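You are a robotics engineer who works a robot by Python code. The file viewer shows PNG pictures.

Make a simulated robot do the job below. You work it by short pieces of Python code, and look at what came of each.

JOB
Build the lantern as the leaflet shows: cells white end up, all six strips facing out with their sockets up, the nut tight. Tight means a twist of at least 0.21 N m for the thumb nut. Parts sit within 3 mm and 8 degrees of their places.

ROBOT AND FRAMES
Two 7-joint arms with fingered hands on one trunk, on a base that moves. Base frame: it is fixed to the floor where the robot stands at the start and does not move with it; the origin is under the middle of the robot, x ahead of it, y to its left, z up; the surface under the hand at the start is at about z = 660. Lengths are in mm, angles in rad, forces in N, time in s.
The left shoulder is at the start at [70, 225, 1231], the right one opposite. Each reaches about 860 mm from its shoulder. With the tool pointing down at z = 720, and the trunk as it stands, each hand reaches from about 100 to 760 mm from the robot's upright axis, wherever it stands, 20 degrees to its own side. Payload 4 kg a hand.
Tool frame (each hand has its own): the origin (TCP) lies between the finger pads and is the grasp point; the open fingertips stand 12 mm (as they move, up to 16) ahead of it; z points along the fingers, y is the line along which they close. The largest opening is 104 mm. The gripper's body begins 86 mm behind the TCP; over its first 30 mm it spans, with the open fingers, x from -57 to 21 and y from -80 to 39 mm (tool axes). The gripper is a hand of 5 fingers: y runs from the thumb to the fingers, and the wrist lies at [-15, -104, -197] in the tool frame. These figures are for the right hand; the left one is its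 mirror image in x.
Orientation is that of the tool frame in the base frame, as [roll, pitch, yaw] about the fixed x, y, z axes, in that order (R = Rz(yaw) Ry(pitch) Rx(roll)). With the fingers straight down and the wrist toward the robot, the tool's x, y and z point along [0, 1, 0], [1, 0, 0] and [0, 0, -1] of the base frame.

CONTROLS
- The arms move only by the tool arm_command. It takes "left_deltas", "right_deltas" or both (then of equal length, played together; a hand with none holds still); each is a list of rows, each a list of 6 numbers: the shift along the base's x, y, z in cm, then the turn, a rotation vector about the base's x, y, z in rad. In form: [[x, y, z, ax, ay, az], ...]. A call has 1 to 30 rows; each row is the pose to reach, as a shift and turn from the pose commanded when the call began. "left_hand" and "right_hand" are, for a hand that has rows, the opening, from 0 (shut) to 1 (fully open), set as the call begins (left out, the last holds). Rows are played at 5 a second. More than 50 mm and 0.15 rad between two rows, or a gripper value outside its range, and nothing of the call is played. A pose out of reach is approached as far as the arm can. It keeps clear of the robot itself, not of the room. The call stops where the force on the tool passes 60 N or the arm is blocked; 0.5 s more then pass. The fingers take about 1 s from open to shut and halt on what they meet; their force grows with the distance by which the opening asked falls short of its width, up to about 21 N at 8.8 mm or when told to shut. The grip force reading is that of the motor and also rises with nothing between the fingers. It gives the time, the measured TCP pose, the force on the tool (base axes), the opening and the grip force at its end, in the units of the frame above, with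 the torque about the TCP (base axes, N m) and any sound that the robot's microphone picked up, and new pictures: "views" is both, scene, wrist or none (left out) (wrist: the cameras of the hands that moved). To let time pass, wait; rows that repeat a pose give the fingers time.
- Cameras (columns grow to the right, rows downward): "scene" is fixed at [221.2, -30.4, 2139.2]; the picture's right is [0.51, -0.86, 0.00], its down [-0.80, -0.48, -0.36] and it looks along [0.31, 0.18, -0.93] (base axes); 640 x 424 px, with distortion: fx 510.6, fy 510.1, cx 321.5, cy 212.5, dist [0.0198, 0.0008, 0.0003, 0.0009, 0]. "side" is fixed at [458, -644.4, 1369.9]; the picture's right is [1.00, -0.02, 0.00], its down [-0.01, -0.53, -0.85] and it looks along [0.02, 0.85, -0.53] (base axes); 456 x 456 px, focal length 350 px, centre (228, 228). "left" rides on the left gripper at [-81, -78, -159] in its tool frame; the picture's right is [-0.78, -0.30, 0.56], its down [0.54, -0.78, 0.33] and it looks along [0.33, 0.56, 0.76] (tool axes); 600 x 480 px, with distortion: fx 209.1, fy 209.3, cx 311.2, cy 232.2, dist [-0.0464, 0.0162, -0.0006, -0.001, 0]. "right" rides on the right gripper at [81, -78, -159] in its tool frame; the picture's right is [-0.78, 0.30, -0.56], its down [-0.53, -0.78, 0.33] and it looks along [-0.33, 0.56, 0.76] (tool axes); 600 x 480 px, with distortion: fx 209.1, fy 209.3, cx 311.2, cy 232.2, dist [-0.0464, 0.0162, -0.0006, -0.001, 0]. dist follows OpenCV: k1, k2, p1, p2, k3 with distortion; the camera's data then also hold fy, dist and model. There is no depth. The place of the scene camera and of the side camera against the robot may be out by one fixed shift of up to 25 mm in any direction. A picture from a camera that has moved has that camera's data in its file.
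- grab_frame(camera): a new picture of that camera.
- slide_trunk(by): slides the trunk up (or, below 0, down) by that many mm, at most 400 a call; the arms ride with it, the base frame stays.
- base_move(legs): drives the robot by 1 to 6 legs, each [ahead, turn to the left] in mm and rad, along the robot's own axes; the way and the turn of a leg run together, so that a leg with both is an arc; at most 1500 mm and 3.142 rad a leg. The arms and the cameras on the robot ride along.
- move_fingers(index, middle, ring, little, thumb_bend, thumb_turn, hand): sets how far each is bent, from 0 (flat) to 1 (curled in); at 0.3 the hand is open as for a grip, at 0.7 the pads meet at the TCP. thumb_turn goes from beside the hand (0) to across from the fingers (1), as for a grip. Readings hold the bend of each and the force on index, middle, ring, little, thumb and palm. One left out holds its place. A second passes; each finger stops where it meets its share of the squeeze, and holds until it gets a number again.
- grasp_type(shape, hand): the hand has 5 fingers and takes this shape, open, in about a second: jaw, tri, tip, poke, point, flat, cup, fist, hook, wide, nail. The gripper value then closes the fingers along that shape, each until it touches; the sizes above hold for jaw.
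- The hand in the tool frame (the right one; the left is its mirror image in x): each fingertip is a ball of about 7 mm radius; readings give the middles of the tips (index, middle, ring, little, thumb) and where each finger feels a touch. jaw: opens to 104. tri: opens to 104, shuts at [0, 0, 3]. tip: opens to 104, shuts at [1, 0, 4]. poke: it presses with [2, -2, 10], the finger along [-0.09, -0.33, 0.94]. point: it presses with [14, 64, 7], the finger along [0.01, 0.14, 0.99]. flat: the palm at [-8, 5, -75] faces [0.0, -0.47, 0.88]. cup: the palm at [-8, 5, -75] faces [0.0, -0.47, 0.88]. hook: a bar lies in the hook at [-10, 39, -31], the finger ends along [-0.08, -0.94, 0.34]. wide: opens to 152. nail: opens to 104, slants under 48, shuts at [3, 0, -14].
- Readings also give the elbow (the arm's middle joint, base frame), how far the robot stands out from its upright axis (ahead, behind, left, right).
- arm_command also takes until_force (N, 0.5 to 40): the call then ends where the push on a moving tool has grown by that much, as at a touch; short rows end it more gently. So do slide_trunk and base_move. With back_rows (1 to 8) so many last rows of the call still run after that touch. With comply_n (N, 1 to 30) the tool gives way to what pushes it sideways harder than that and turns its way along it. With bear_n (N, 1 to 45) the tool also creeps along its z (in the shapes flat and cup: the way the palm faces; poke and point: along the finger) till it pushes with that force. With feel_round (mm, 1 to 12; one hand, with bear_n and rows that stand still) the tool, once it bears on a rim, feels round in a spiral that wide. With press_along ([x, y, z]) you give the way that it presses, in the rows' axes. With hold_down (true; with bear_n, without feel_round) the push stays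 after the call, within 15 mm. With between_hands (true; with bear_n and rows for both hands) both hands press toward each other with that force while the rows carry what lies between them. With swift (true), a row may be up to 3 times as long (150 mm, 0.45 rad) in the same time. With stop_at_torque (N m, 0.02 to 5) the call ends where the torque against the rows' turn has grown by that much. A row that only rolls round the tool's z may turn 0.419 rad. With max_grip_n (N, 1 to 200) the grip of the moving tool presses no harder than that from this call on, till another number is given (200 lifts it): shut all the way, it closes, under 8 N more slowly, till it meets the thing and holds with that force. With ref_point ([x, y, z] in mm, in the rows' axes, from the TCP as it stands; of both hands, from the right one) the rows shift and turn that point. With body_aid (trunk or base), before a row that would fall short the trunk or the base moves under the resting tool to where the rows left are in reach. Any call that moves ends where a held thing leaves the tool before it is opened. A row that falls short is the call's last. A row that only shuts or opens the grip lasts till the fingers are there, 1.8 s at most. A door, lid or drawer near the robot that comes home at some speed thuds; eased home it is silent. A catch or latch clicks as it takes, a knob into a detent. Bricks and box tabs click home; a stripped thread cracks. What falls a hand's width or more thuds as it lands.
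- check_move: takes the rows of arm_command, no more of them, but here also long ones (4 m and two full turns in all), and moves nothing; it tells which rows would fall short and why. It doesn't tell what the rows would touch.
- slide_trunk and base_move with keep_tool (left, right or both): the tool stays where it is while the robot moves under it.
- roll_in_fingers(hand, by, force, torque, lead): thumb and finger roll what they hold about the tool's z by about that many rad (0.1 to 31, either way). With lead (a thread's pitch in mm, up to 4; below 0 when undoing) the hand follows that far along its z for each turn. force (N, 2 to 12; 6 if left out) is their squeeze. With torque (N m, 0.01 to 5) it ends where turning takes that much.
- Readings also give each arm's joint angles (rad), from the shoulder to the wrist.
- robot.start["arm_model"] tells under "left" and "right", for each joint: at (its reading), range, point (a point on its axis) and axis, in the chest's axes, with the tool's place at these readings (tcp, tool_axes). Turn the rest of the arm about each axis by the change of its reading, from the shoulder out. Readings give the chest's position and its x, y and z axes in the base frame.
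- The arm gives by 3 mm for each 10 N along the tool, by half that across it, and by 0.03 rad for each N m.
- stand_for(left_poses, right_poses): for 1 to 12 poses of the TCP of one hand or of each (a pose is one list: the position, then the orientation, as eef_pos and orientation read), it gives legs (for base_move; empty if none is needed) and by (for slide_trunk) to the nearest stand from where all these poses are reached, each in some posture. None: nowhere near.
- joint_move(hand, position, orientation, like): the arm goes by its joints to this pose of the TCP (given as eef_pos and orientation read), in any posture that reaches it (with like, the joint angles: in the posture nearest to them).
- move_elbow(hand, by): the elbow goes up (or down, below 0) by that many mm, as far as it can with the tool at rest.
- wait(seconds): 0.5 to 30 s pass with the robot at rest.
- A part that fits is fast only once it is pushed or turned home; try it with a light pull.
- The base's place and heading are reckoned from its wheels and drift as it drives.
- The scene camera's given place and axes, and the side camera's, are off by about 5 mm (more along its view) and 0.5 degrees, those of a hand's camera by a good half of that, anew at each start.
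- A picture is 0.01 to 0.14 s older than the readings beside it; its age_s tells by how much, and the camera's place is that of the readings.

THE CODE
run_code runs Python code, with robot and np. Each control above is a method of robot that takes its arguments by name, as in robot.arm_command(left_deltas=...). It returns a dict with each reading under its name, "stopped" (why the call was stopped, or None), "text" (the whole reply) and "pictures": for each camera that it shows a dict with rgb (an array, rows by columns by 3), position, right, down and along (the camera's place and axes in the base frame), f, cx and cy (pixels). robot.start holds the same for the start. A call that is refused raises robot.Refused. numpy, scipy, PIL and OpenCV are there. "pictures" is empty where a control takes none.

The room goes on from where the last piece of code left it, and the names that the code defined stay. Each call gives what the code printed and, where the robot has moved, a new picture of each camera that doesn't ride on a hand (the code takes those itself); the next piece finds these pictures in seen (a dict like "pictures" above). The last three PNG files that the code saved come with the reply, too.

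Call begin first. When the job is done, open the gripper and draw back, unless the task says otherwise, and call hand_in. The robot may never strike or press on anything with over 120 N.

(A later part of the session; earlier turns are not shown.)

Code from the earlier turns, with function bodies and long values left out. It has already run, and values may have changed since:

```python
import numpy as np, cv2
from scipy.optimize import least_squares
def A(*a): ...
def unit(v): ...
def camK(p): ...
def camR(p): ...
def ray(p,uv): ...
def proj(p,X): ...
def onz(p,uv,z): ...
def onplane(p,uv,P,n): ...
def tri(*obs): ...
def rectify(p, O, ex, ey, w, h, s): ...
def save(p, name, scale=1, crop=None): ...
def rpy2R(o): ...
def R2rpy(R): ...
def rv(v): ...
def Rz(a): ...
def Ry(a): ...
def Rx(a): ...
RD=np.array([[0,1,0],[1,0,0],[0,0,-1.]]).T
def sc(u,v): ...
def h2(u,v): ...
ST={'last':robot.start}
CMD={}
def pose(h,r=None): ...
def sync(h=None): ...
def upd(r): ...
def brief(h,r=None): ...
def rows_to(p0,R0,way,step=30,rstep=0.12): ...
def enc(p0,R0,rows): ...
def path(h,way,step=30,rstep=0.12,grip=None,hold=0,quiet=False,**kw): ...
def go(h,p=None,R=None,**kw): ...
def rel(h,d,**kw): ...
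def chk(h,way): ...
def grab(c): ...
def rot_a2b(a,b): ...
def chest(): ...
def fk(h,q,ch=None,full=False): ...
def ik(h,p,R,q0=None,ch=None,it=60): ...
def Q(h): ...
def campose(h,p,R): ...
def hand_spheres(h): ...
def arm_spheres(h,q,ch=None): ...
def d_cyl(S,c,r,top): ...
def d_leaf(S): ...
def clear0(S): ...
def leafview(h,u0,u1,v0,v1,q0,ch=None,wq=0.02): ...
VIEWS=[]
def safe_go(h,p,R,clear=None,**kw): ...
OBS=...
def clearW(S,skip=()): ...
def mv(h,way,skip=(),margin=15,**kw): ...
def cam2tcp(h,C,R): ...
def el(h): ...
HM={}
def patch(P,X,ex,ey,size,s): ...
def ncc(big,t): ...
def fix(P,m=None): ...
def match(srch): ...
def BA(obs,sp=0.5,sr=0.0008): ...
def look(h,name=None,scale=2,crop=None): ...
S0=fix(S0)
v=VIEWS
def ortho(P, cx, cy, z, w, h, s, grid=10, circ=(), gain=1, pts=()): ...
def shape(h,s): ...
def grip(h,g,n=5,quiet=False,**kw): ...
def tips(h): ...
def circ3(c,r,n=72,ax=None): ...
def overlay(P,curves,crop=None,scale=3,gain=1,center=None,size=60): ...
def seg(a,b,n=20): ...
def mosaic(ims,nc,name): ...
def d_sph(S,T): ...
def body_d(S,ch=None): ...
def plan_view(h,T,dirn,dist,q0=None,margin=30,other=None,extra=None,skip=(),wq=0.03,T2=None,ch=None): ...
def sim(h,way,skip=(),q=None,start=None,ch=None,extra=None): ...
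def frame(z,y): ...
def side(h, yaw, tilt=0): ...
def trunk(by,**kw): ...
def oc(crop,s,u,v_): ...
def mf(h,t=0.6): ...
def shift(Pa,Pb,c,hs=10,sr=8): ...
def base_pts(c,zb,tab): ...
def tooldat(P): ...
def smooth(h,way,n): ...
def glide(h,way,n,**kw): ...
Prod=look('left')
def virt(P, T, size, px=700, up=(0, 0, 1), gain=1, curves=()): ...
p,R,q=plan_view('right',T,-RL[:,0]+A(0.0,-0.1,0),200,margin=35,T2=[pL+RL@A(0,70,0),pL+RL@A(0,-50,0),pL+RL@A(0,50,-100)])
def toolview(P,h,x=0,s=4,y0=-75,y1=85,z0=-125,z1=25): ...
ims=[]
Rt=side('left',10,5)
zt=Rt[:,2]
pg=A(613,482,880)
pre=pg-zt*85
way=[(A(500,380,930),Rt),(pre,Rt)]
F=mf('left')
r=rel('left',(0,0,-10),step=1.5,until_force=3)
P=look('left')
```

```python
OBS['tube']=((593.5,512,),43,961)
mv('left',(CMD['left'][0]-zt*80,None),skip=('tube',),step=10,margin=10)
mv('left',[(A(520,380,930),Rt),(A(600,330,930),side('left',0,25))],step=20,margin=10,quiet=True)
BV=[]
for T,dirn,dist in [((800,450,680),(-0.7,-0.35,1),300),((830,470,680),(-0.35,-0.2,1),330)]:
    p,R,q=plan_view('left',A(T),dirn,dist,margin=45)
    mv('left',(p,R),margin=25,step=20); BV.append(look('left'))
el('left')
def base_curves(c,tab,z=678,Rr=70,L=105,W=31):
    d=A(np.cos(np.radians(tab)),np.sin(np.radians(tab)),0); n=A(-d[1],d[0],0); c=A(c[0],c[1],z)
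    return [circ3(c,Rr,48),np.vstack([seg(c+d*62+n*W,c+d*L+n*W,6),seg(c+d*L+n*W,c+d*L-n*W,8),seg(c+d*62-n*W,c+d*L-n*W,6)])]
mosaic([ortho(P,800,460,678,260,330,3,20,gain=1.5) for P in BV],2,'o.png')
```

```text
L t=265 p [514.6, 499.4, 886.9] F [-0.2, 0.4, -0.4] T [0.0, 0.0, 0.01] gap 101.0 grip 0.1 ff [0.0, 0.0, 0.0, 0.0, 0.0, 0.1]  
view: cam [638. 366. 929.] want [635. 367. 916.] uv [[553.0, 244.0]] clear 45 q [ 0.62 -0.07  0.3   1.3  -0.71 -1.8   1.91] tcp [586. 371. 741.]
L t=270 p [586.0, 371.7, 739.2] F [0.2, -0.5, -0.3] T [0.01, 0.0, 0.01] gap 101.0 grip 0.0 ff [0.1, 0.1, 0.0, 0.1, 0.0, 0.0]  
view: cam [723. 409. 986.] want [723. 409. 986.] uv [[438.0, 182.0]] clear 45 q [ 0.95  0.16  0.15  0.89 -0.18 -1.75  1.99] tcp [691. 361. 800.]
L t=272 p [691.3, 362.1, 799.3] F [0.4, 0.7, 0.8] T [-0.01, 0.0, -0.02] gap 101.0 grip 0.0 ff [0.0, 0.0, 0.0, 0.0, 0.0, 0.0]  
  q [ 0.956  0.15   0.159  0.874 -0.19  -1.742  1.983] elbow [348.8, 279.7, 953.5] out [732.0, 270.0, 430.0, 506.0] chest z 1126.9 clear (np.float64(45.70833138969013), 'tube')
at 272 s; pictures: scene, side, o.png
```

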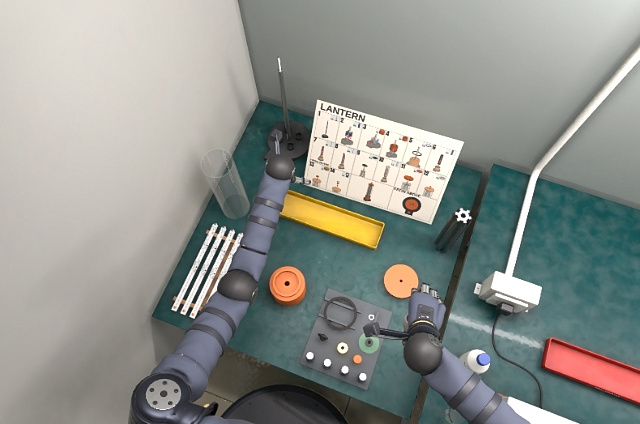

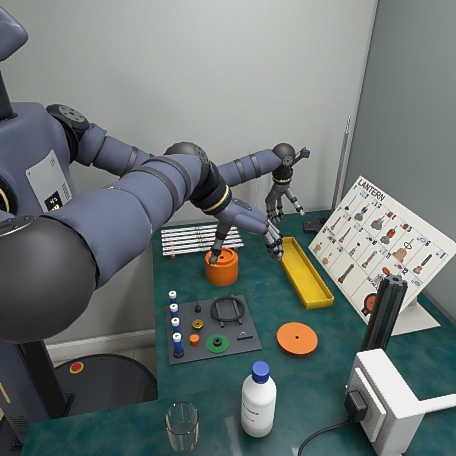

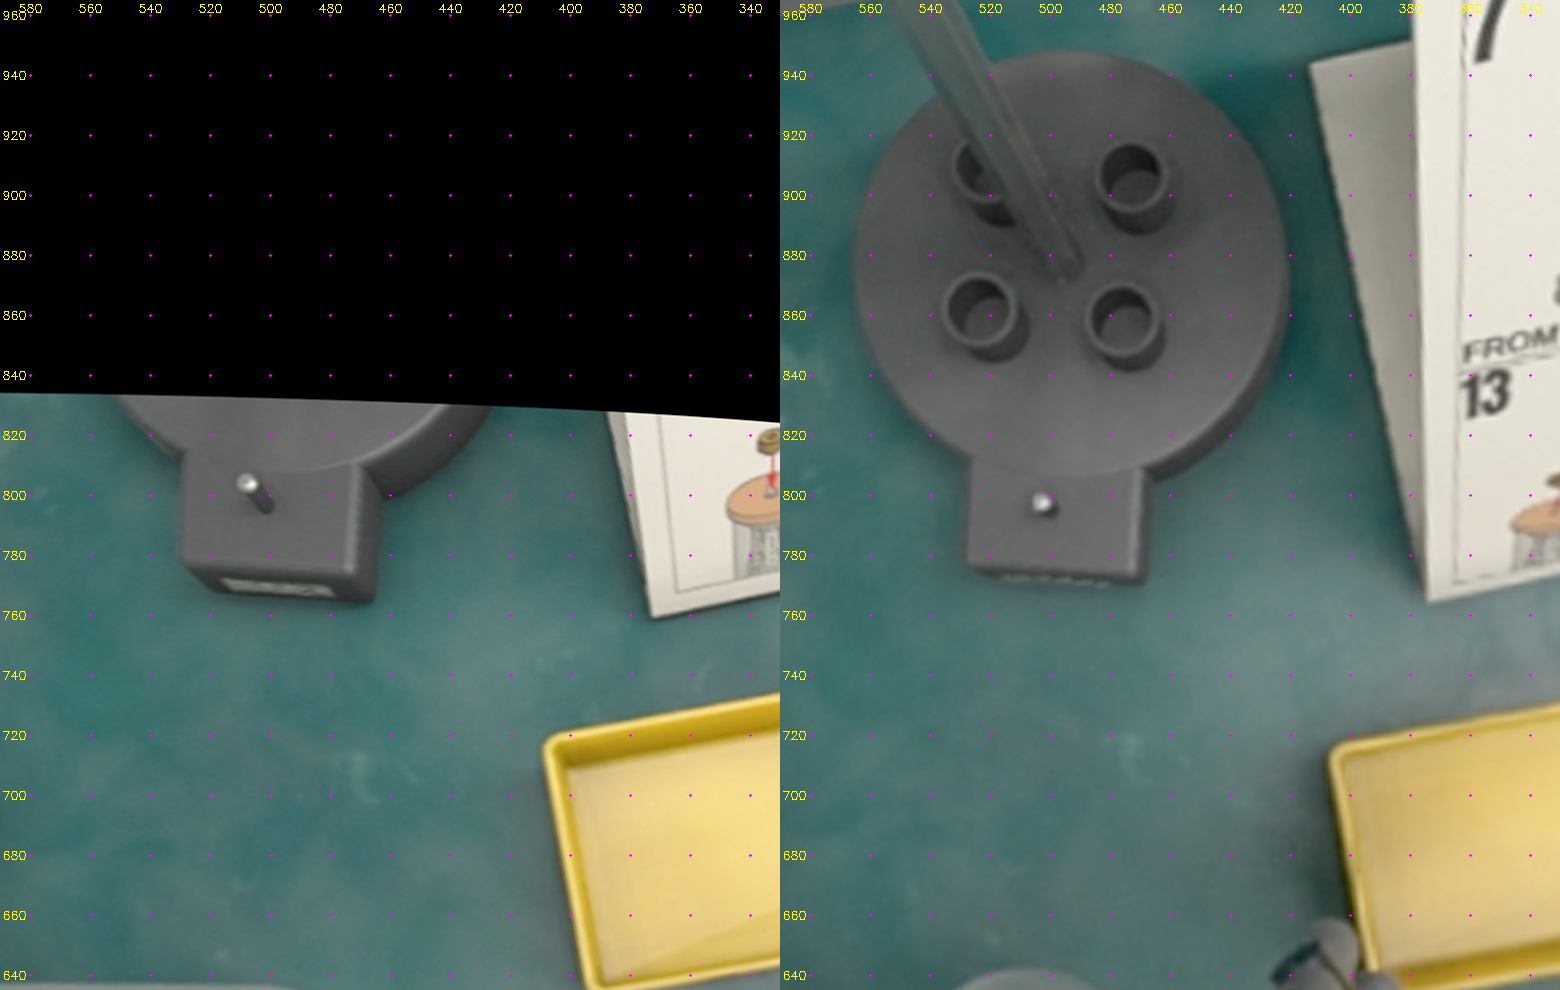

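```python
def oo(P,x,y,z): return (P,proj(P,A(x,y,z)))
a,b=BV
print('shaft top',tri(oo(a,804,507.5,678),oo(b,797.3,502.5,678)))
print('tab corner R',tri(oo(a,773.5,470.5,678),oo(b,773,469,678)))
print('tray corner',tri(oo(a,718,407,678),oo(b,714.5,405,678)))
print('leaf corner',tri(oo(a,759.5,373,678),oo(b,764.5,374.5,678)))
print(b['position'])
rod=A(869.5,491,0)
for z in (680,):
    cv=base_curves(rod,177,z,70,100,29)+[seg(rod+A(0,0,680),rod+A(0,0,1091),30)]
    W=[P for P in VIEWS if P['h']=='left'][-3]
    mosaic([overlay(P,cv,center=(850,490,680),size=70,scale=5,gain=1.5) for P in (a,b,W,VIEWS[W['id']-1])],2,'o.png')
```

```text
shaft top (array([793.02 , 497.722, 694.671]), array([0.4, 0.4]))
tab corner R (array([772.317, 468.946, 680.589]), array([0.5, 0.5]))
tray corner (array([714.678, 405.187, 688.342]), array([0.1, 0.1]))
leaf corner (array([766.341, 373.225, 664.255]), array([0.2, 0.2]))
[721.436 407.31  987.296]
Traceback (most recent call last):
  File "code42", line 13, in <module>
    mosaic([overlay(P,cv,center=(850,490,680),size=70,scale=5,gain=1.5) for P in (a,b,W,VIEWS[W['id']-1])],2,'o.png')
            ~~~~~~~^^^^^^^^^^^^^^^^^^^^^^^^^^^^^^^^^^^^^^^^^^^^^^^^^^^^
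  File "code17", line 17, in overlay
    for u in uv: cv2.circle(im,tuple(np.round(u*16).astype(int).tolist()),12,col,-1,cv2.LINE_AA,4)
                 ~~~~~~~~~~^^^^^^^^^^^^^^^^^^^^^^^^^^^^^^^^^^^^^^^^^^^^^^^^^^^^^^^^^^^^^^^^^^^^^^^
cv2.error: OpenCV(4.12.0) :-1: error: (-5:Bad argument) in function 'circle'
> Overload resolution failed:
>  - Can't parse 'center'. Sequence item with index 0 has a wrong type
>  - Can't parse 'center'. Sequence item with index 0 has a wrong type
at 272 s; pictures: none, as the robot has not moved
```

```python
def overlay(P,curves,crop=None,scale=3,gain=1,center=None,size=60):
    if center is not None:
        u=np.clip(proj(P,A(center)),-1000,2000); crop=(int(u[0])-size,int(u[1])-size,int(u[0])+size,int(u[1])+size)
    H,W=P['rgb'].shape[:2]
    x0,y0,x1,y1=crop or (0,0,W,H)
    M=np.array([[scale,0,-x0*scale+(scale-1)/2],[0,scale,-y0*scale+(scale-1)/2]],float)
    im=cv2.warpAffine(P['rgb'],M,(int((x1-x0)*scale),int((y1-y0)*scale)),flags=cv2.INTER_CUBIC)
    if gain!=1: im=np.clip(255*(im/255.)**(1/gain),0,255).astype(np.uint8)
    for k,c in enumerate(curves):
        c=np.atleast_2d(c); uv=proj(P,c)@M[:,:2].T+M[:,2]
        col=[(255,0,0),(0,255,0),(255,0,255),(0,255,255)][k%4]
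        for u in uv:
            if np.abs(u).max()<5000: cv2.circle(im,tuple(np.round(u*16).astype(int).tolist()),14 if len(c)>1 else 40,col,-1,cv2.LINE_AA,4)
    return im
W=[P for P in VIEWS if P['h']=='left']
Sn=look('scene')
mosaic([overlay(P,cv,center=(850,490,680),size=s_,scale=600/2/s_,gain=1.5) for P,s_ in ((b,90),(W[-3],50),(W[-4],40),(Sn,35))],2,'o.png')
```

```text
at 272 s; pictures: o.png
```

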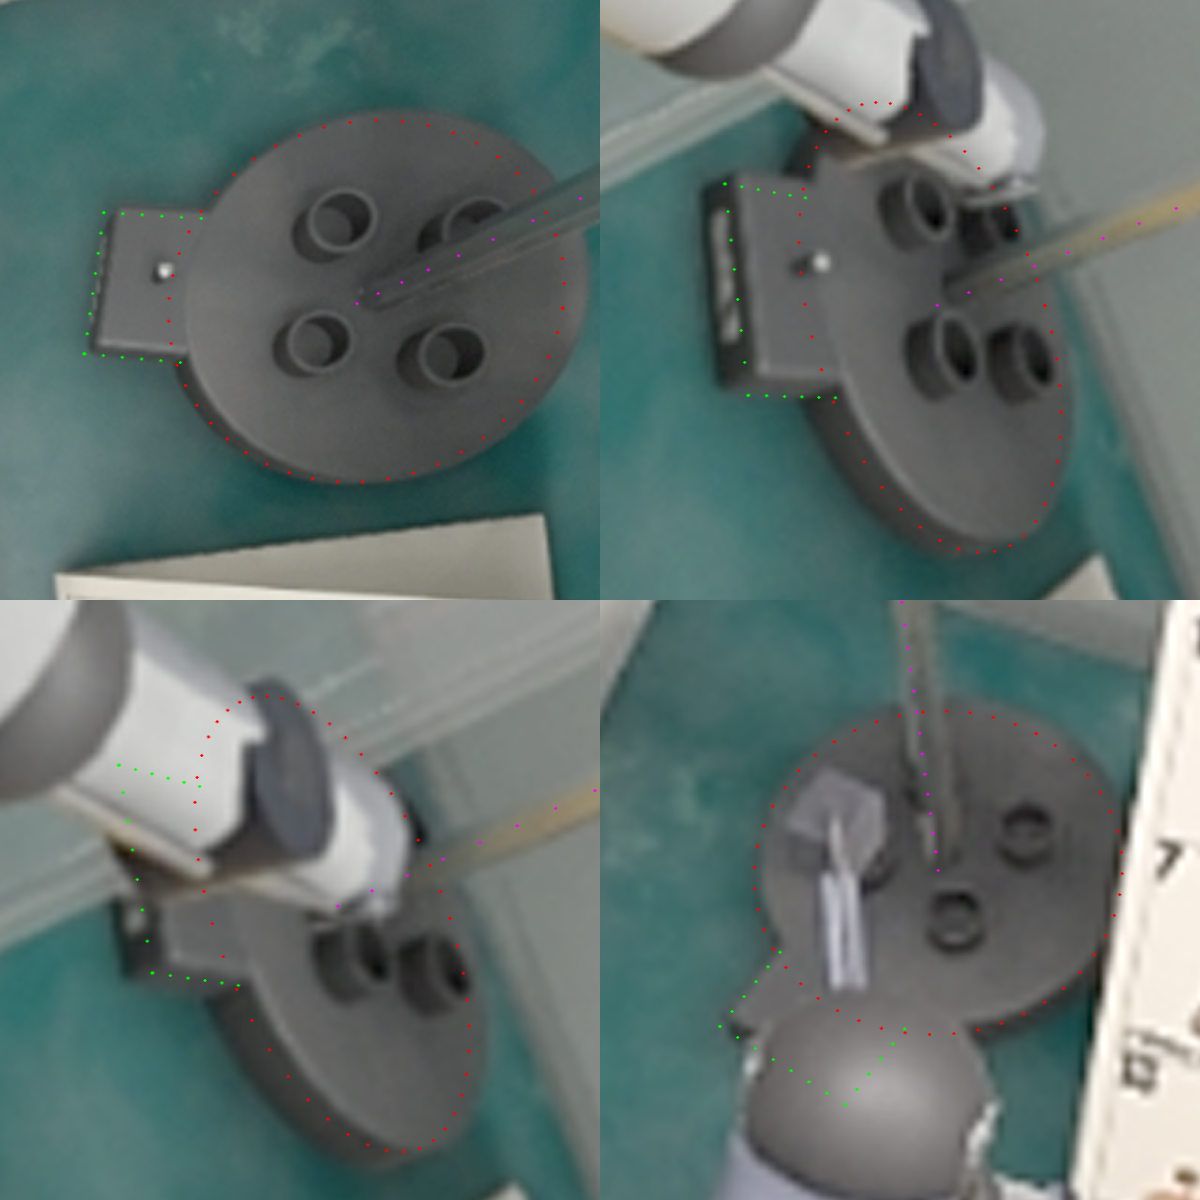

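```python
def edge_fit(Ps,model,x0,srch=3.0,iters=4,sd0=None,verbose=True,thr=4):
    # model(x) -> list of (curve points Nx3); fits x to the image edges along curve normals
    x=A(x0).copy()
    for it in range(iters):
        obs=[]
        for ip,P in enumerate(Ps):
            g=cv2.GaussianBlur(P['rgb'].astype(np.float32),(0,0),0.6); H,W=g.shape[:2]
            for ic,c in enumerate(model(x,P)):
                if len(c)<3: continue
                uv=proj(P,c); t=np.gradient(uv,axis=0); n=np.c_[-t[:,1],t[:,0]]; n/=np.linalg.norm(n,axis=1)[:,None]+1e-9
                s=np.arange(-srch-0.5,srch+0.51,0.25)
                S=uv[:,None,:]+s[None,:,None]*n[:,None,:]
                pr=cv2.remap(g,S[...,0].astype(np.float32),S[...,1].astype(np.float32),cv2.INTER_CUBIC)
                d=np.linalg.norm(pr[:,4:]-pr[:,:-4],axis=2); ss=s[2:-2]
                for k in range(len(c)):
                    u,v_=uv[k]
                    if not(4<u<W-5 and 4<v_<H-5): continue
                    if P.get('h') in HM and not P.get('nomask') and not HM[P['h']][int(v_),int(u)]: continue
                    j=(d[k]*np.exp(-ss**2/(2*(srch*1.2)**2))).argmax()
                    if d[k,j]>thr and 0<j<len(ss)-1: obs.append((ip,ic,k,uv[k]+ss[j]*n[k],n[k]))
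        ref=x.copy()
        def f(y):
            U=[[proj(P,c) if len(c) else None for c in model(y,P,ref)] for P in Ps]
            r=[(U[ip][ic][k]-u)@n for ip,ic,k,u,n in obs]
            return np.r_[r,(y-A(x0))/(A(sd0) if sd0 is not None else 100)*0.3]
        o=least_squares(f,x,loss='cauchy',f_scale=0.4); x=o.x; srch=max(1.5,srch*0.7)
    if verbose: print('fit',x.round(2),'n',len(obs),'med px %.2f'%np.median(np.abs(o.fun[:len(obs)])))
    return x
def m_hous(x,P,ref=None):
    cx,cy,ro,zo,r1,r2,zl=x
    return [circ3((cx,cy,zo),ro,48),circ3((cx,cy,zl),r1,48),circ3((cx,cy,zl),r2,48)]
Ps=[v[i] for i in (5,6,8,9,12,13,14)]
xh=edge_fit(Ps,m_hous,[454,230,48,732,38,32,741],4)
mosaic([overlay(P,m_hous(xh,P)+[circ3((xh[0],xh[1],660),xh[2],48)],center=(454,230,715),size=70,scale=4) for P in (v[5],v[6],v[9],v[13])],2,'o.png')
```

```text
fit [458.05 227.22  49.78 733.67  33.69  33.68 744.39] n 1025 med px 0.24
at 272 s; pictures: o.png
```

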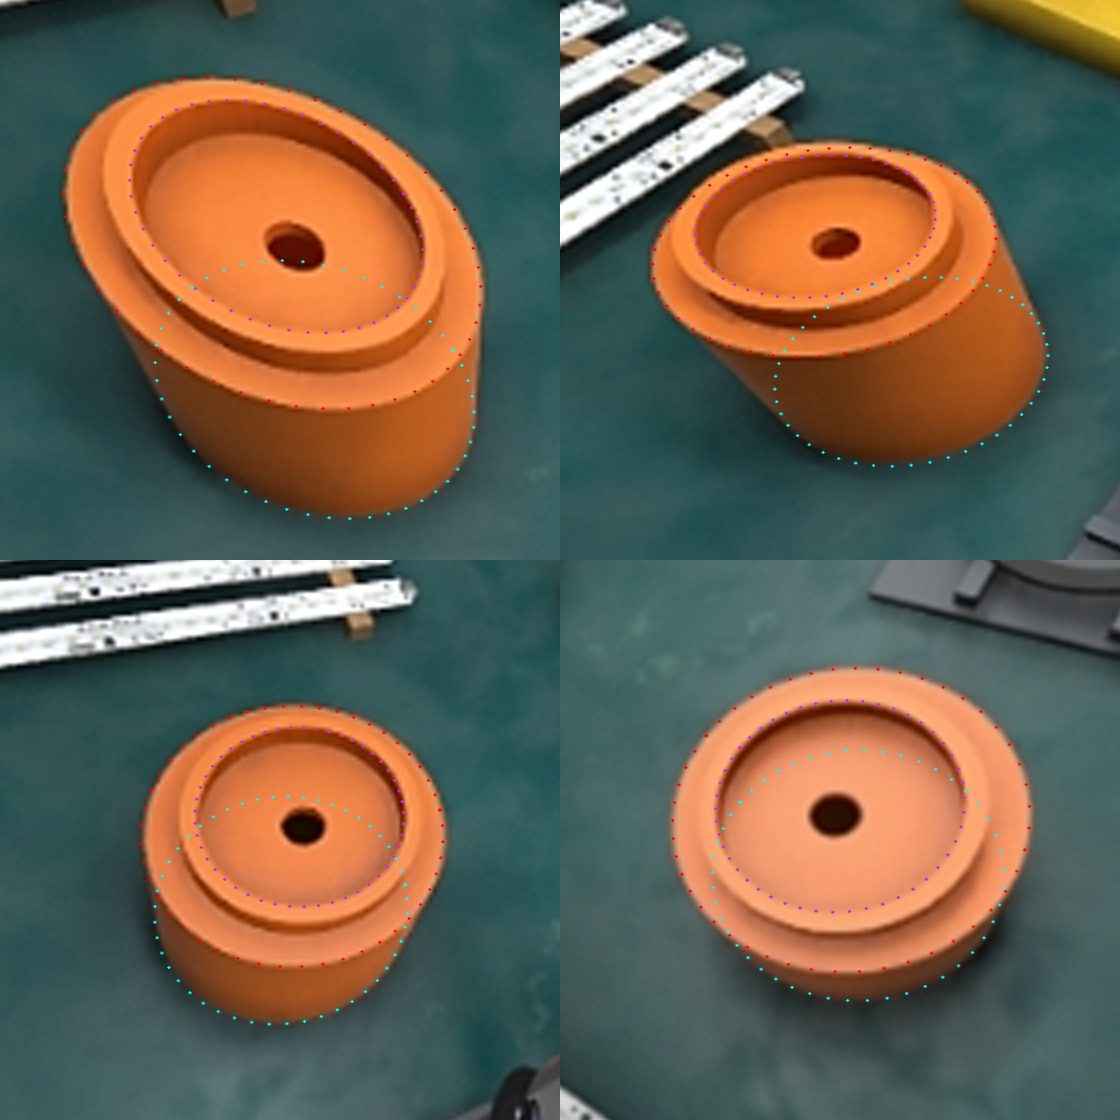

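```python
mv('left',[(A(680,350,900),None),(A(660,370,1090),side('left',0,20))],step=25,margin=15,quiet=True); el('left')
H0=A(458,227.2,0)
Rh=Rz(45)@RD
shape('right','wide')
mv('right',[(A(450,100,880),Rz(30)@RD),(H0+A(0,0,800),Rh)],skip=('housing',),margin=30)
grip('right',0.85,5); print(tips('right').tolist())
mv('right',(H0+A(0,0,716),Rh),skip=('housing',),step=8,until_force=2.5)
```

```text
q [ 0.702  0.349 -0.143  1.913 -0.393 -1.531  1.902] elbow [286.6, 335.2, 905.4] out [675.0, 270.0, 446.0, 506.0] chest z 1127.4 clear (np.float64(97.59212251307093), 'tube')
Traceback (most recent call last):
  File "code45", line 6, in <module>
    mv('right',[(A(450,100,880),Rz(30)@RD),(H0+A(0,0,800),Rh)],skip=('housing',),margin=30)
    ~~^^^^^^^^^^^^^^^^^^^^^^^^^^^^^^^^^^^^^^^^^^^^^^^^^^^^^^^^^^^^^^^^^^^^^^^^^^^^^^^^^^^^^
RuntimeError: CLEAR (7.1, 'arm')
at 276 s; pictures: scene, side
```

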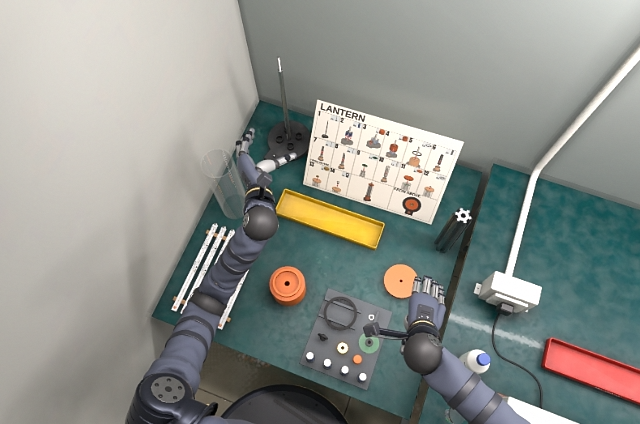

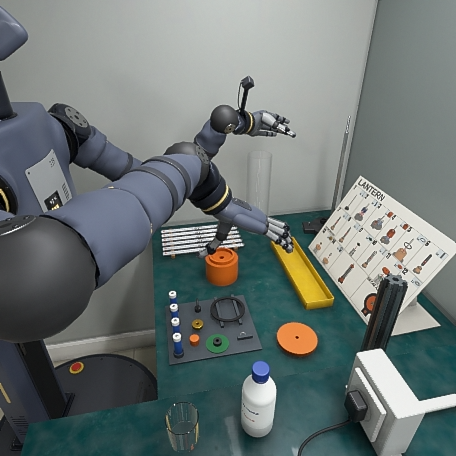

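```python
mv('left',(A(780,470,1110),side('left',0,10)),step=25,margin=15,quiet=True); el('left')
Rh=Rz(65)@RD
mv('right',[(A(470,100,850),Rz(50)@RD),(H0+A(0,0,790),Rh)],skip=('housing',),margin=30)
grip('right',0.85,5); print(tips('right').tolist())
r=mv('right',(H0+A(0,0,716),Rh),skip=('housing',),step=8,until_force=2.5); el('right')
```

```text
q [ 0.92   0.407 -0.096  1.311 -0.377 -0.981  2.068] elbow [326.8, 354.1, 959.7] out [793.0, 270.0, 547.0, 506.0] chest z 1126.7 clear (np.float64(79.09160016121443), 'rod')
R t=282 p [459.0, 227.5, 788.1] F [-0.2, 0.7, -0.4] T [-0.02, -0.02, 0.02] gap 151.7 grip 0.0 ff [0.0, 0.0, 0.0, 0.1, 0.0, 0.1]  
R t=284 p [459.1, 227.4, 788.0] F [-0.1, 0.8, -0.8] T [-0.01, 0.03, 0.0] gap 129.9 grip 0.0 ff [0.0, 0.0, 0.0, 0.1, 0.0, 0.1]  
[[6.0, 70.8, -5.2], [-10.9, 71.5, -4.4], [-28.3, 72.5, -8.1], [-42.3, 67.7, -28.6], [-0.5, -71.7, -6.6]]
R t=287 p [459.6, 227.6, 713.4] F [-0.8, 0.1, -0.2] T [0.0, 0.01, 0.03] gap 129.9 grip 0.1 ff [0.0, 0.0, 0.0, 0.0, 0.0, 0.1]  
  q [ 1.115 -0.11  -1.691  1.229 -2.225  0.756 -2.742] elbow [361.5, -170.1, 984.3] out [793.0, 270.0, 547.0, 308.0] chest z 1126.6 clear (np.float64(-9.843792502021351), 'housing')
at 287 s; pictures: scene, side
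```

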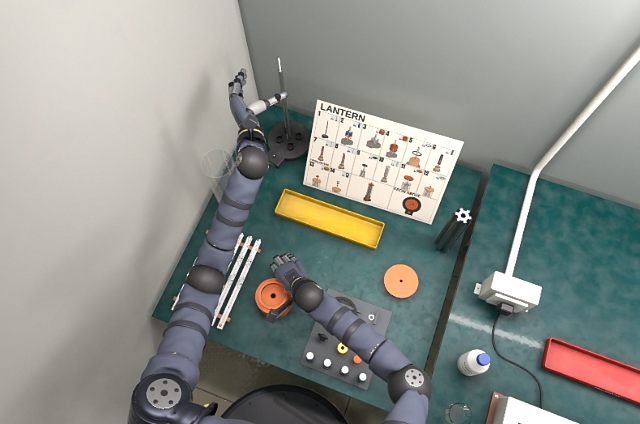

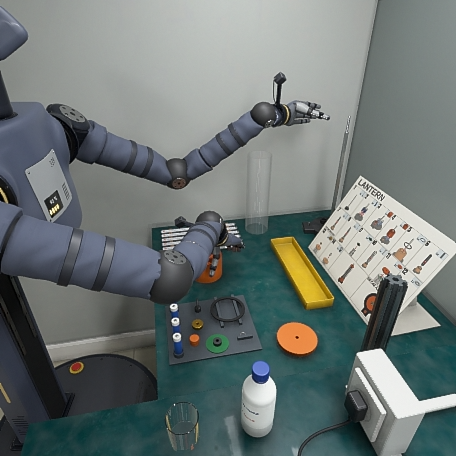

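```python
P=look('right'); Sn=look('scene'); Dn=look('side')
cv=m_hous(xh,P)+[circ3((xh[0],xh[1],660),xh[2],48)]
pR,RR=pose('right'); tp=[(pR+RR@t)[None] for t in tips('right')]
mosaic([overlay(P,cv,(0,100,400,480),2),overlay(Sn,cv+tp,(235,235,345,340),7),overlay(Dn,cv+tp,(165,200,275,305),7)],2,'o.png')
print(ST['r']['text'][-600:])
```

```text
, 0.0, 1.0]
right_finger forces: [0.0, 0.0, 0.0, 0.0, 0.0, 0.1]
right_fingertips: [[6.0, 70.8, -5.2], [-10.9, 71.5, -4.4], [-28.3, 72.5, -8.1], [-42.3, 67.7, -28.6], [-0.5, -71.7, -6.6]]
right_joint angles: [1.115, -0.11, -1.691, 1.229, -2.225, 0.756, -2.742]
right_elbow: [361.5, -170.1, 984.3]
right joints allow a turn about the tool's z of: [0.873, -0.175]
trunk travel left (down, up): [-622.0, 318.0]
robot x, y, heading: [0.1, -0.2, -0.0]
stands out: [793.0, 270.0, 547.0, 308.0]
chest position: [-0.6, 0.3, 1126.6]
chest axes: [[1.0, 0.0, -0.0002], [0.0, 1.0, -0.0002], [0.0002, 0.0002, 1.0]]
at 287 s; pictures: o.png
```

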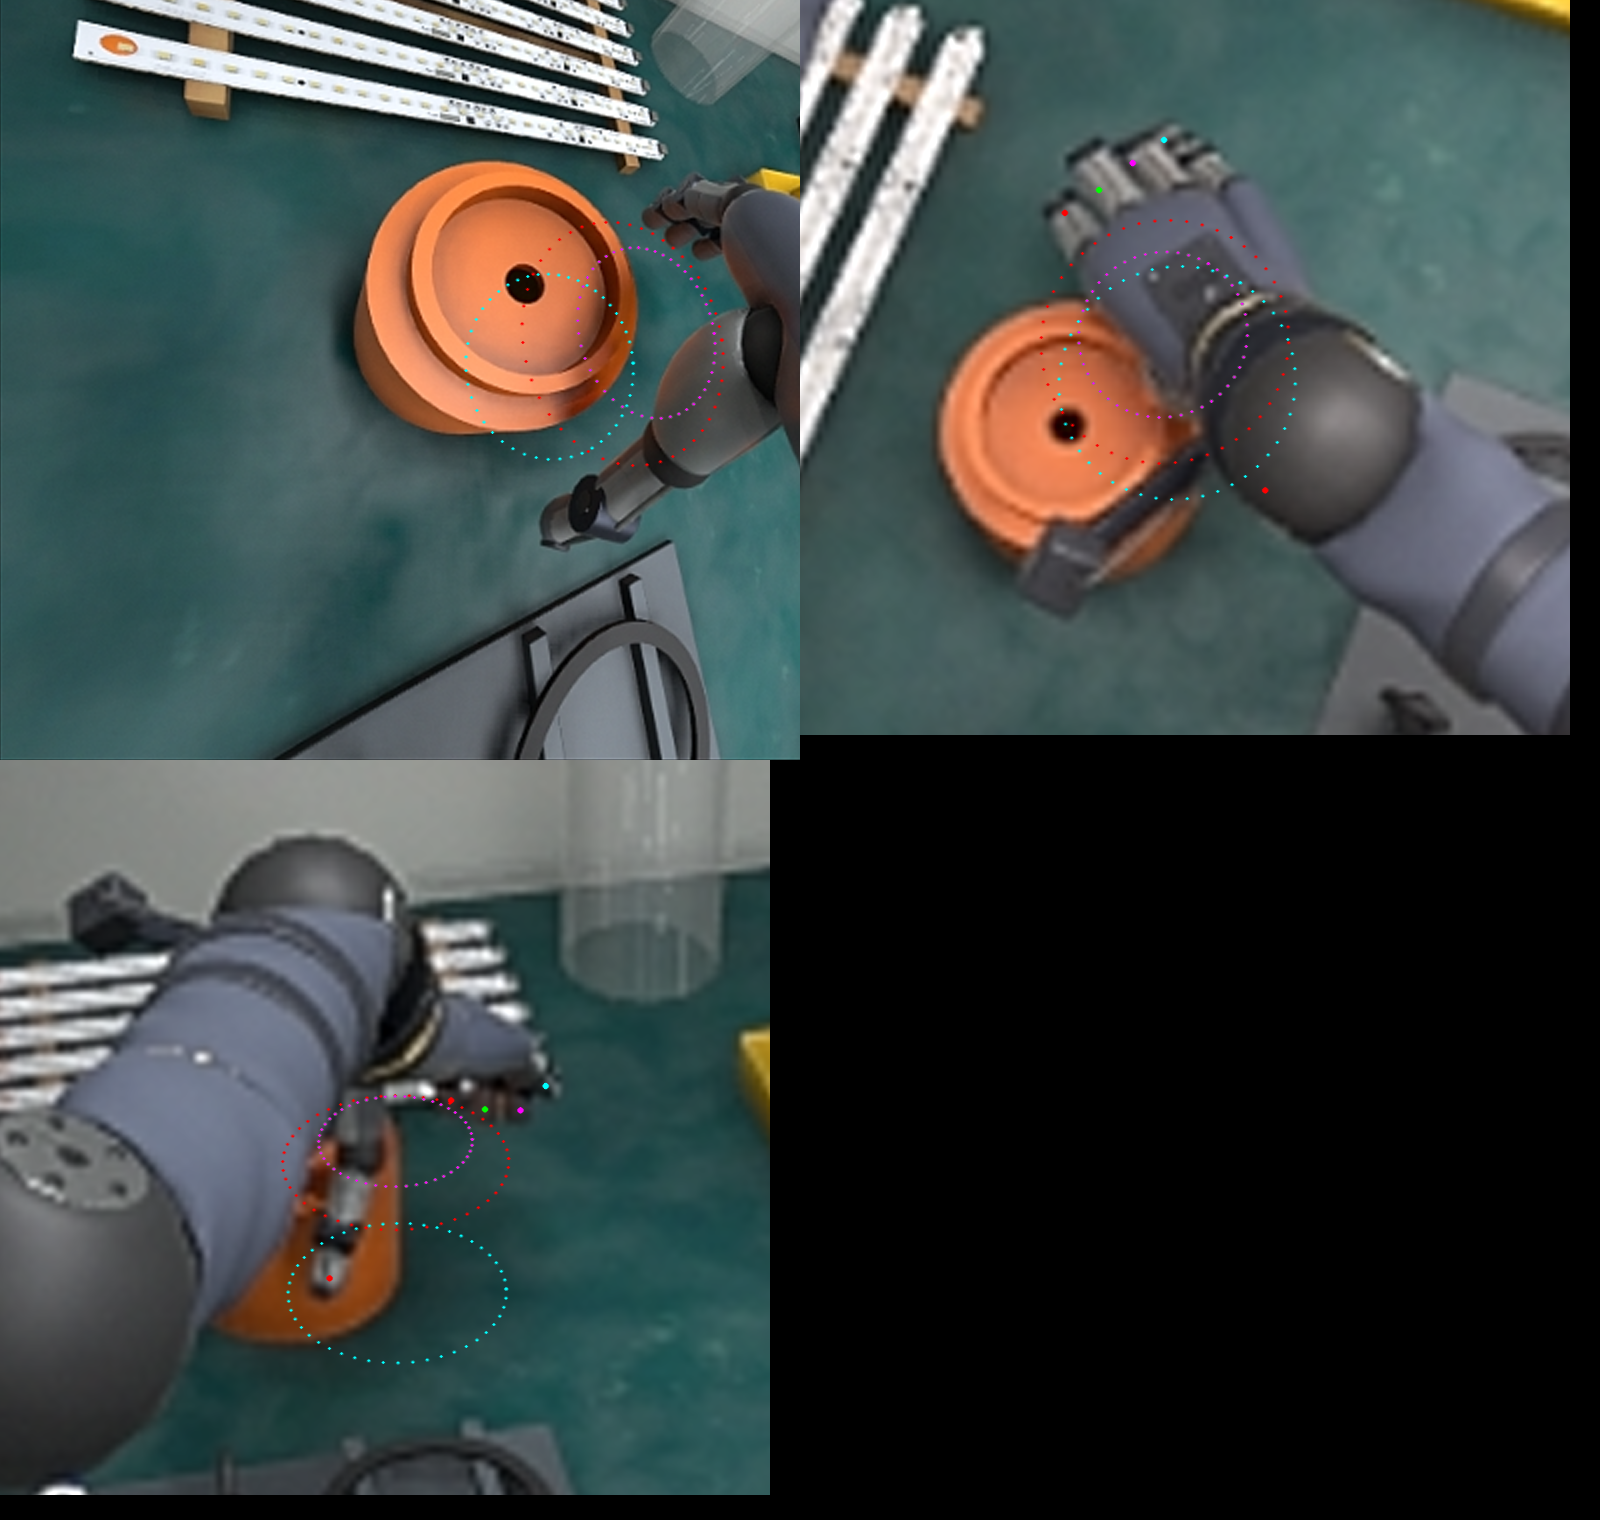

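```python
def m_hous2(x,P,ref=None):
    cx,cy,dz=x[:3]
    return [circ3((cx,cy,733.7+dz),50,48),circ3((cx,cy,744.4+dz),33.7,48),circ3((cx,cy,733.7+dz),7.5,16)]
c0=onz(P,(524/2,100+285/2),733.7); print(c0)
r=mv('right',(H0+A(0,0,790),Rh),skip=('housing',),step=10)
P2=look('right'); Sn2=look('scene')
xh2=edge_fit([P,P2],m_hous2,[c0[0],c0[1],0],3)
d=np.abs(cv2.GaussianBlur(Sn2['rgb'].astype(np.float32),(0,0),1)-cv2.GaussianBlur(S0['rgb'].astype(np.float32),(0,0),1)).max(2)
mosaic([overlay(P2,m_hous2(xh2,P2),(0,100,400,480),2),cv2.resize(np.dstack([np.clip(d*3,0,255).astype(np.uint8)]*3)[40:424,130:560],None,fx=2,fy=2)],2,'o.png')
```

```text
[408.962 241.201 733.7  ]
R t=289 p [458.0, 225.7, 788.4] F [0.5, -0.8, -0.1] T [-0.02, 0.0, -0.02] gap 129.9 grip 0.0 ff [0.0, 0.0, 0.0, 0.1, 0.0, 0.0]  
fit [408.97 241.94   0.14] n 225 med px 0.24
at 289 s; pictures: scene, side, o.png
```

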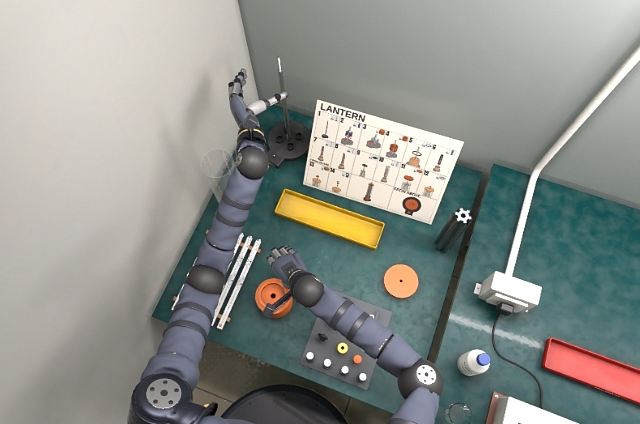

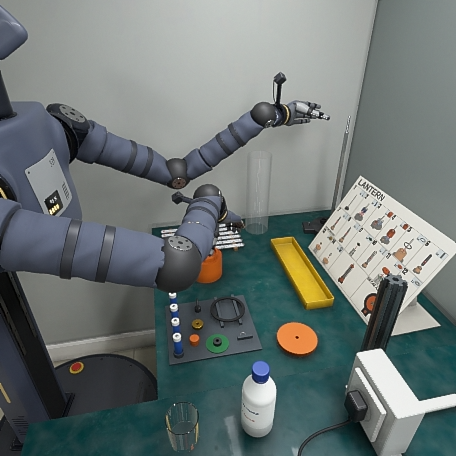

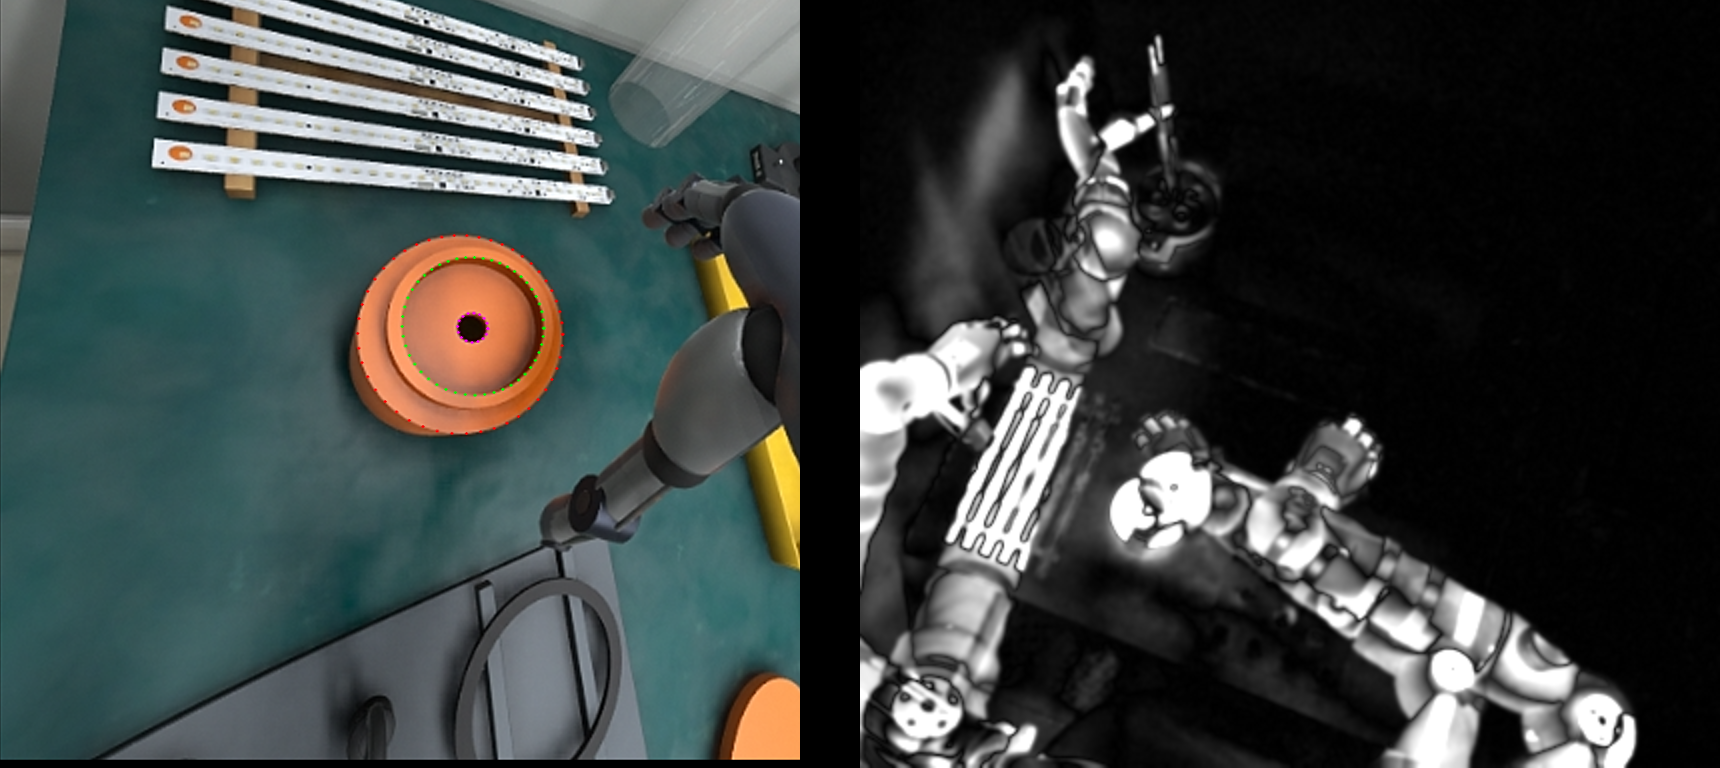

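```python
H0=A(409,242,0)
mv('right',(H0+A(0,0,785),Rh),skip=('housing',),step=15,quiet=True)
x=edge_fit([look('right')],m_hous2,[409,242,0],3,sd0=[10,10,0.3]); assert np.hypot(x[0]-409,x[1]-242)<3
r=mv('right',(H0+A(0,0,716),Rh),skip=('housing',),step=8,until_force=2.5)
P=look('right'); x=edge_fit([P],m_hous2,[409,242,0],3,sd0=[10,10,0.3]); assert np.hypot(x[0]-409,x[1]-242)<3
save(overlay(P,m_hous2(x,P),(150,130,420,400),3),'o.png')
```

```text
fit [408.59 242.36  -2.33] n 94 med px 0.01
R t=294 p [410.4, 242.1, 713.5] F [0.5, -0.8, -0.2] T [-0.03, -0.01, -0.01] gap 129.9 grip 0.1 ff [0.0, 0.0, 0.1, 0.0, 0.0, 0.0]  
fit [409.53 242.74  -0.14] n 41 med px 0.01
at 294 s; pictures: scene, side, o.png
```

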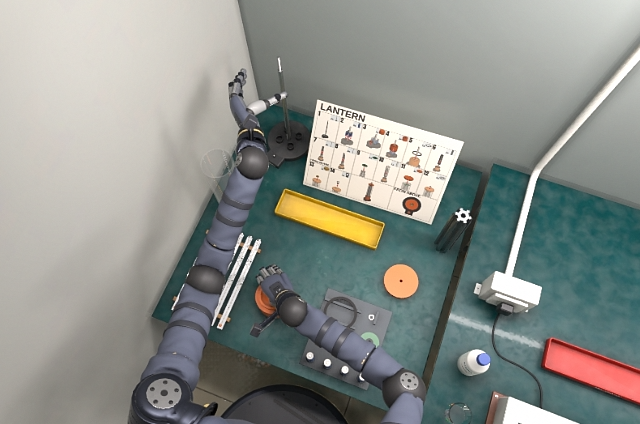

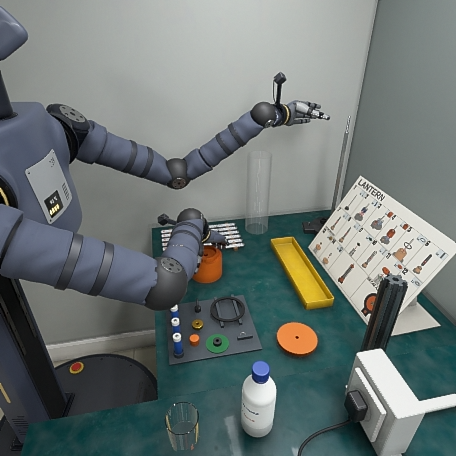

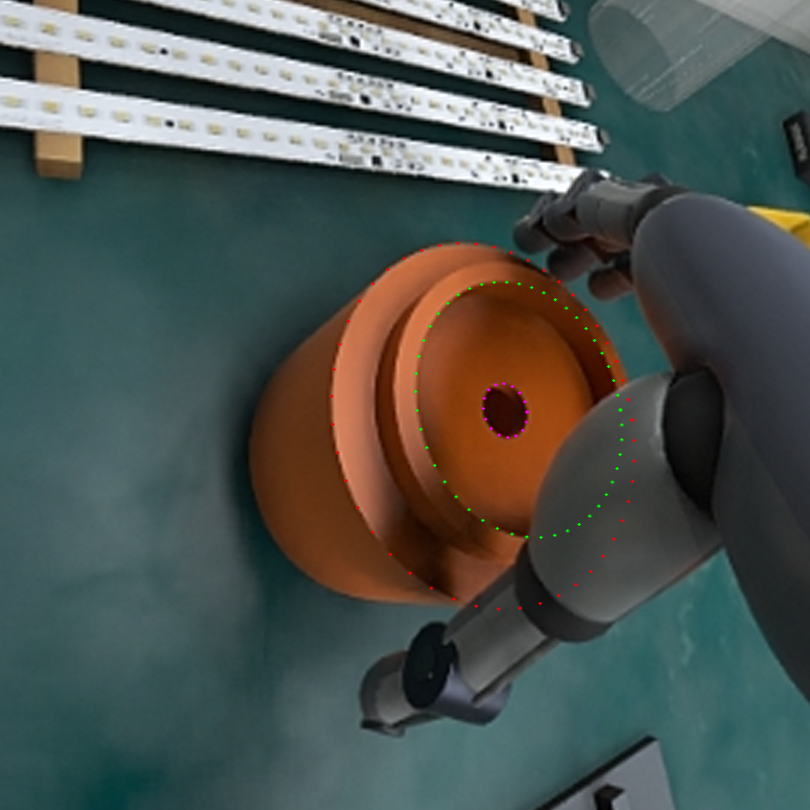

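```python
grip('right',0,10,max_grip_n=10); print(ST['last'].get('right_touch'))
rel('right',(0,0,10),step=3,hold=1); F=mf('right'); print(F)
glide('right',(A(372,212,726),None),8)
r=rel('right',(0,0,-14),step=1.5,until_force=2.5)
grip('right',0.85,6); sync('right')
rel('right',(0,0,75),step=15)
P=look('right'); xh2=edge_fit([P],m_hous2,[371,212,0],5,sd0=[10,10,0.1])
OBS['housing']=((xh2[0],xh2[1]),50,745)
save(overlay(P,m_hous2(xh2,P),(100,100,420,400),2),'o.png')
mv('right',[(A(420,60,850),Rz(45)@RD),(A(480,-80,900),Rz(30)@RD)],margin=20)
shape('right','jaw')
```

```text
R t=297 p [408.4, 242.0, 716.3] F [-0.8, -0.3, 2.8] T [-0.07, 0.04, 0.0] gap 101.0 grip 10.4 ff [12.1, 1.6, 0.1, 0.0, 13.5, 0.1]  
[[6.0, 45.2, -17.2], [-10.1, 43.9, 3.5], None, None, [0.2, -53.7, -16.1]]
R t=298 p [409.2, 241.7, 724.9] F [0.3, -0.7, -1.2] T [0.03, -0.04, -0.02] gap 91.1 grip 10.5 ff [14.3, 2.0, 0.0, 0.0, 16.0, 0.0]  
[ 0.19 -0.23 -1.15]
R t=301 p [374.2, 211.5, 723.8] F [-0.3, 0.1, -0.9] T [-0.03, -0.06, 0.02] gap 92.6 grip 10.2 ff [12.0, 1.7, 0.1, 0.0, 13.6, 0.1]  
R t=303 p [372.8, 212.1, 716.9] F [0.3, -0.4, -0.8] T [0.03, 0.01, -0.02] gap 92.8 grip 9.5 ff [6.2, 2.4, 0.0, 0.0, 9.1, 0.0] STOP: stopped in row 8 (right hand): the force on the tool changed by as much as was asked; the commanded pose now lies on the row's line, as far along as the tool got 
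R t=305 p [373.2, 210.9, 716.6] F [-0.1, -0.5, 0.8] T [0.02, -0.03, -0.01] gap 130.2 grip 0.1 ff [0.0, 0.0, 0.1, 0.0, 0.1, 0.0]  
R t=307 p [373.6, 211.3, 792.9] F [-0.9, -0.6, 0.4] T [-0.05, -0.03, 0.01] gap 130.3 grip 0.0 ff [0.1, 0.0, 0.0, 0.0, 0.1, 0.1]  
fit [372.02 208.4   -0.08] n 96 med px 0.06
R t=310 p [479.9, -79.7, 900.9] F [0.4, -0.1, 0.5] T [0.02, 0.03, -0.01] gap 130.3 grip 0.1 ff [0.1, 0.1, 0.0, 0.1, 0.1, 0.0]
at 311 s; pictures: scene, side, o.png
```

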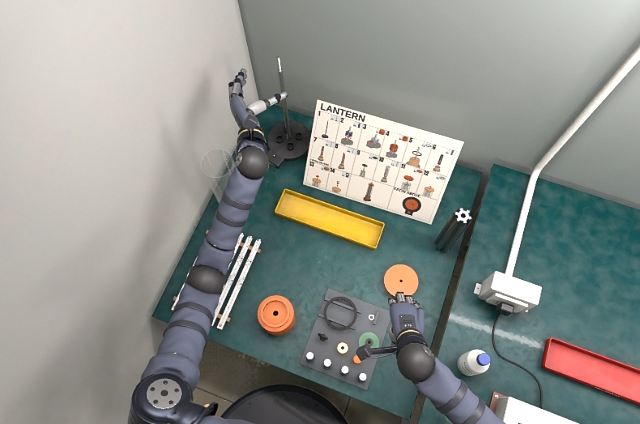

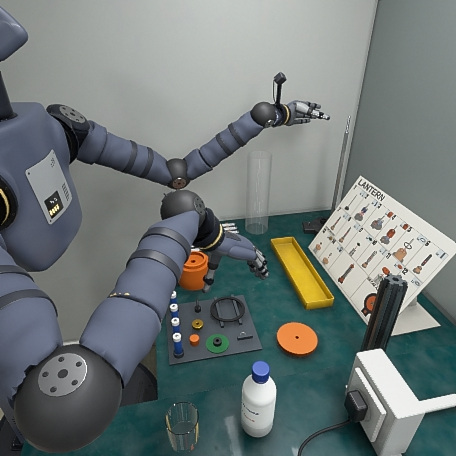

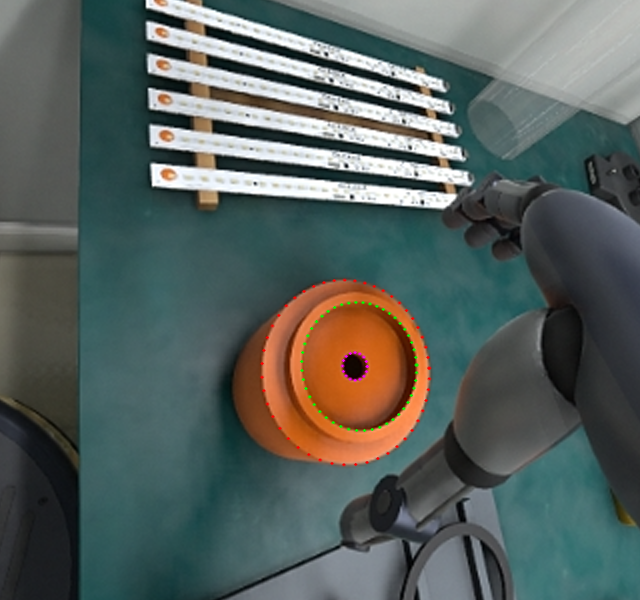

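```python
mv('right',(A(500,-80,990),None),quiet=True)
mv('left',(A(790,485,1075),side('left',-2,3)),quiet=True)
trunk(-70); el('right')
shape('left','tri'); grip('left',0.45,4,quiet=True)
rod=A(870,491,0); OBS['rod']=((870,491),7,1092)
Rg=side('left',-2,1)
mv('left',(A(835,492,985),Rg),skip=('rod',),step=15,hold=2); el('left')
Pr1=look('left')
mv('left',(A(867,491,985),Rg),skip=('rod',),step=8,hold=2); el('left')
Pr2=look('left')
def rod_lines(c,P,z0,z1,r,n=12):
    c=A(c[0],c[1],0); d=c-P['position']; d[2]=0; t=unit(np.cross(d,(0,0,1)))
    return [seg(c+s*r*t+A(0,0,z0),c+s*r*t+A(0,0,z1),n) for s in (-1,1)]
def m_rod(x,P,ref=None): return rod_lines(x,P,1046,1086,x[2],16)
Sn=look('scene'); Dn=look('side')
xr=edge_fit([dict(Pr1,nomask=1),dict(Pr2,nomask=1),dict(Prod,nomask=1),Dn],m_rod,[870,491,3],2.5,sd0=[3,3,.3])
mosaic([overlay(P,m_rod(xr,P),center=(870,491,1035),size=60,scale=6) for P in (Pr1,Pr2)],2,'o.png')
```

```text
trunk [0.3, 0.0, 1056.3] None
  q [ 1.45   0.721 -1.218  2.068 -1.981  1.396 -2.353] elbow [328.3, -426.5, 1032.1] out [803.0, 270.0, 564.0, 501.0] chest z 1056.3 clear (np.float64(141.1796687103323), 'bottle')
L t=322 p [834.3, 493.2, 983.2] F [-0.5, -0.2, 0.0] T [0.01, 0.0, 0.0] gap 46.0 grip 0.1 ff [0.1, 0.0, 0.0, 0.0, 0.1, 0.1]  
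  q [ 0.972  0.34  -0.037  0.892 -0.702 -0.52   2.431] elbow [337.4, 334.5, 895.8] out [850.0, 270.0, 559.0, 501.0] chest z 1056.3 clear (np.float64(27.979176177271583), 'tube')
L t=324 p [866.1, 492.2, 982.6] F [-0.5, 0.4, 0.3] T [0.02, 0.01, 0.0] gap 46.0 grip 0.2 ff [0.0, 0.0, 0.0, 0.0, 0.0, 0.0]  
  q [ 1.138  0.302 -0.045  0.583 -0.97  -0.415  2.669] elbow [365.5, 323.8, 941.9] out [882.0, 270.0, 558.0, 501.0] chest z 1056.3 clear (np.float64(37.8624240390524), 'tube')
fit [872.26 492.01   2.9 ] n 118 med px 0.23
at 327 s; pictures: scene, side, o.png
```

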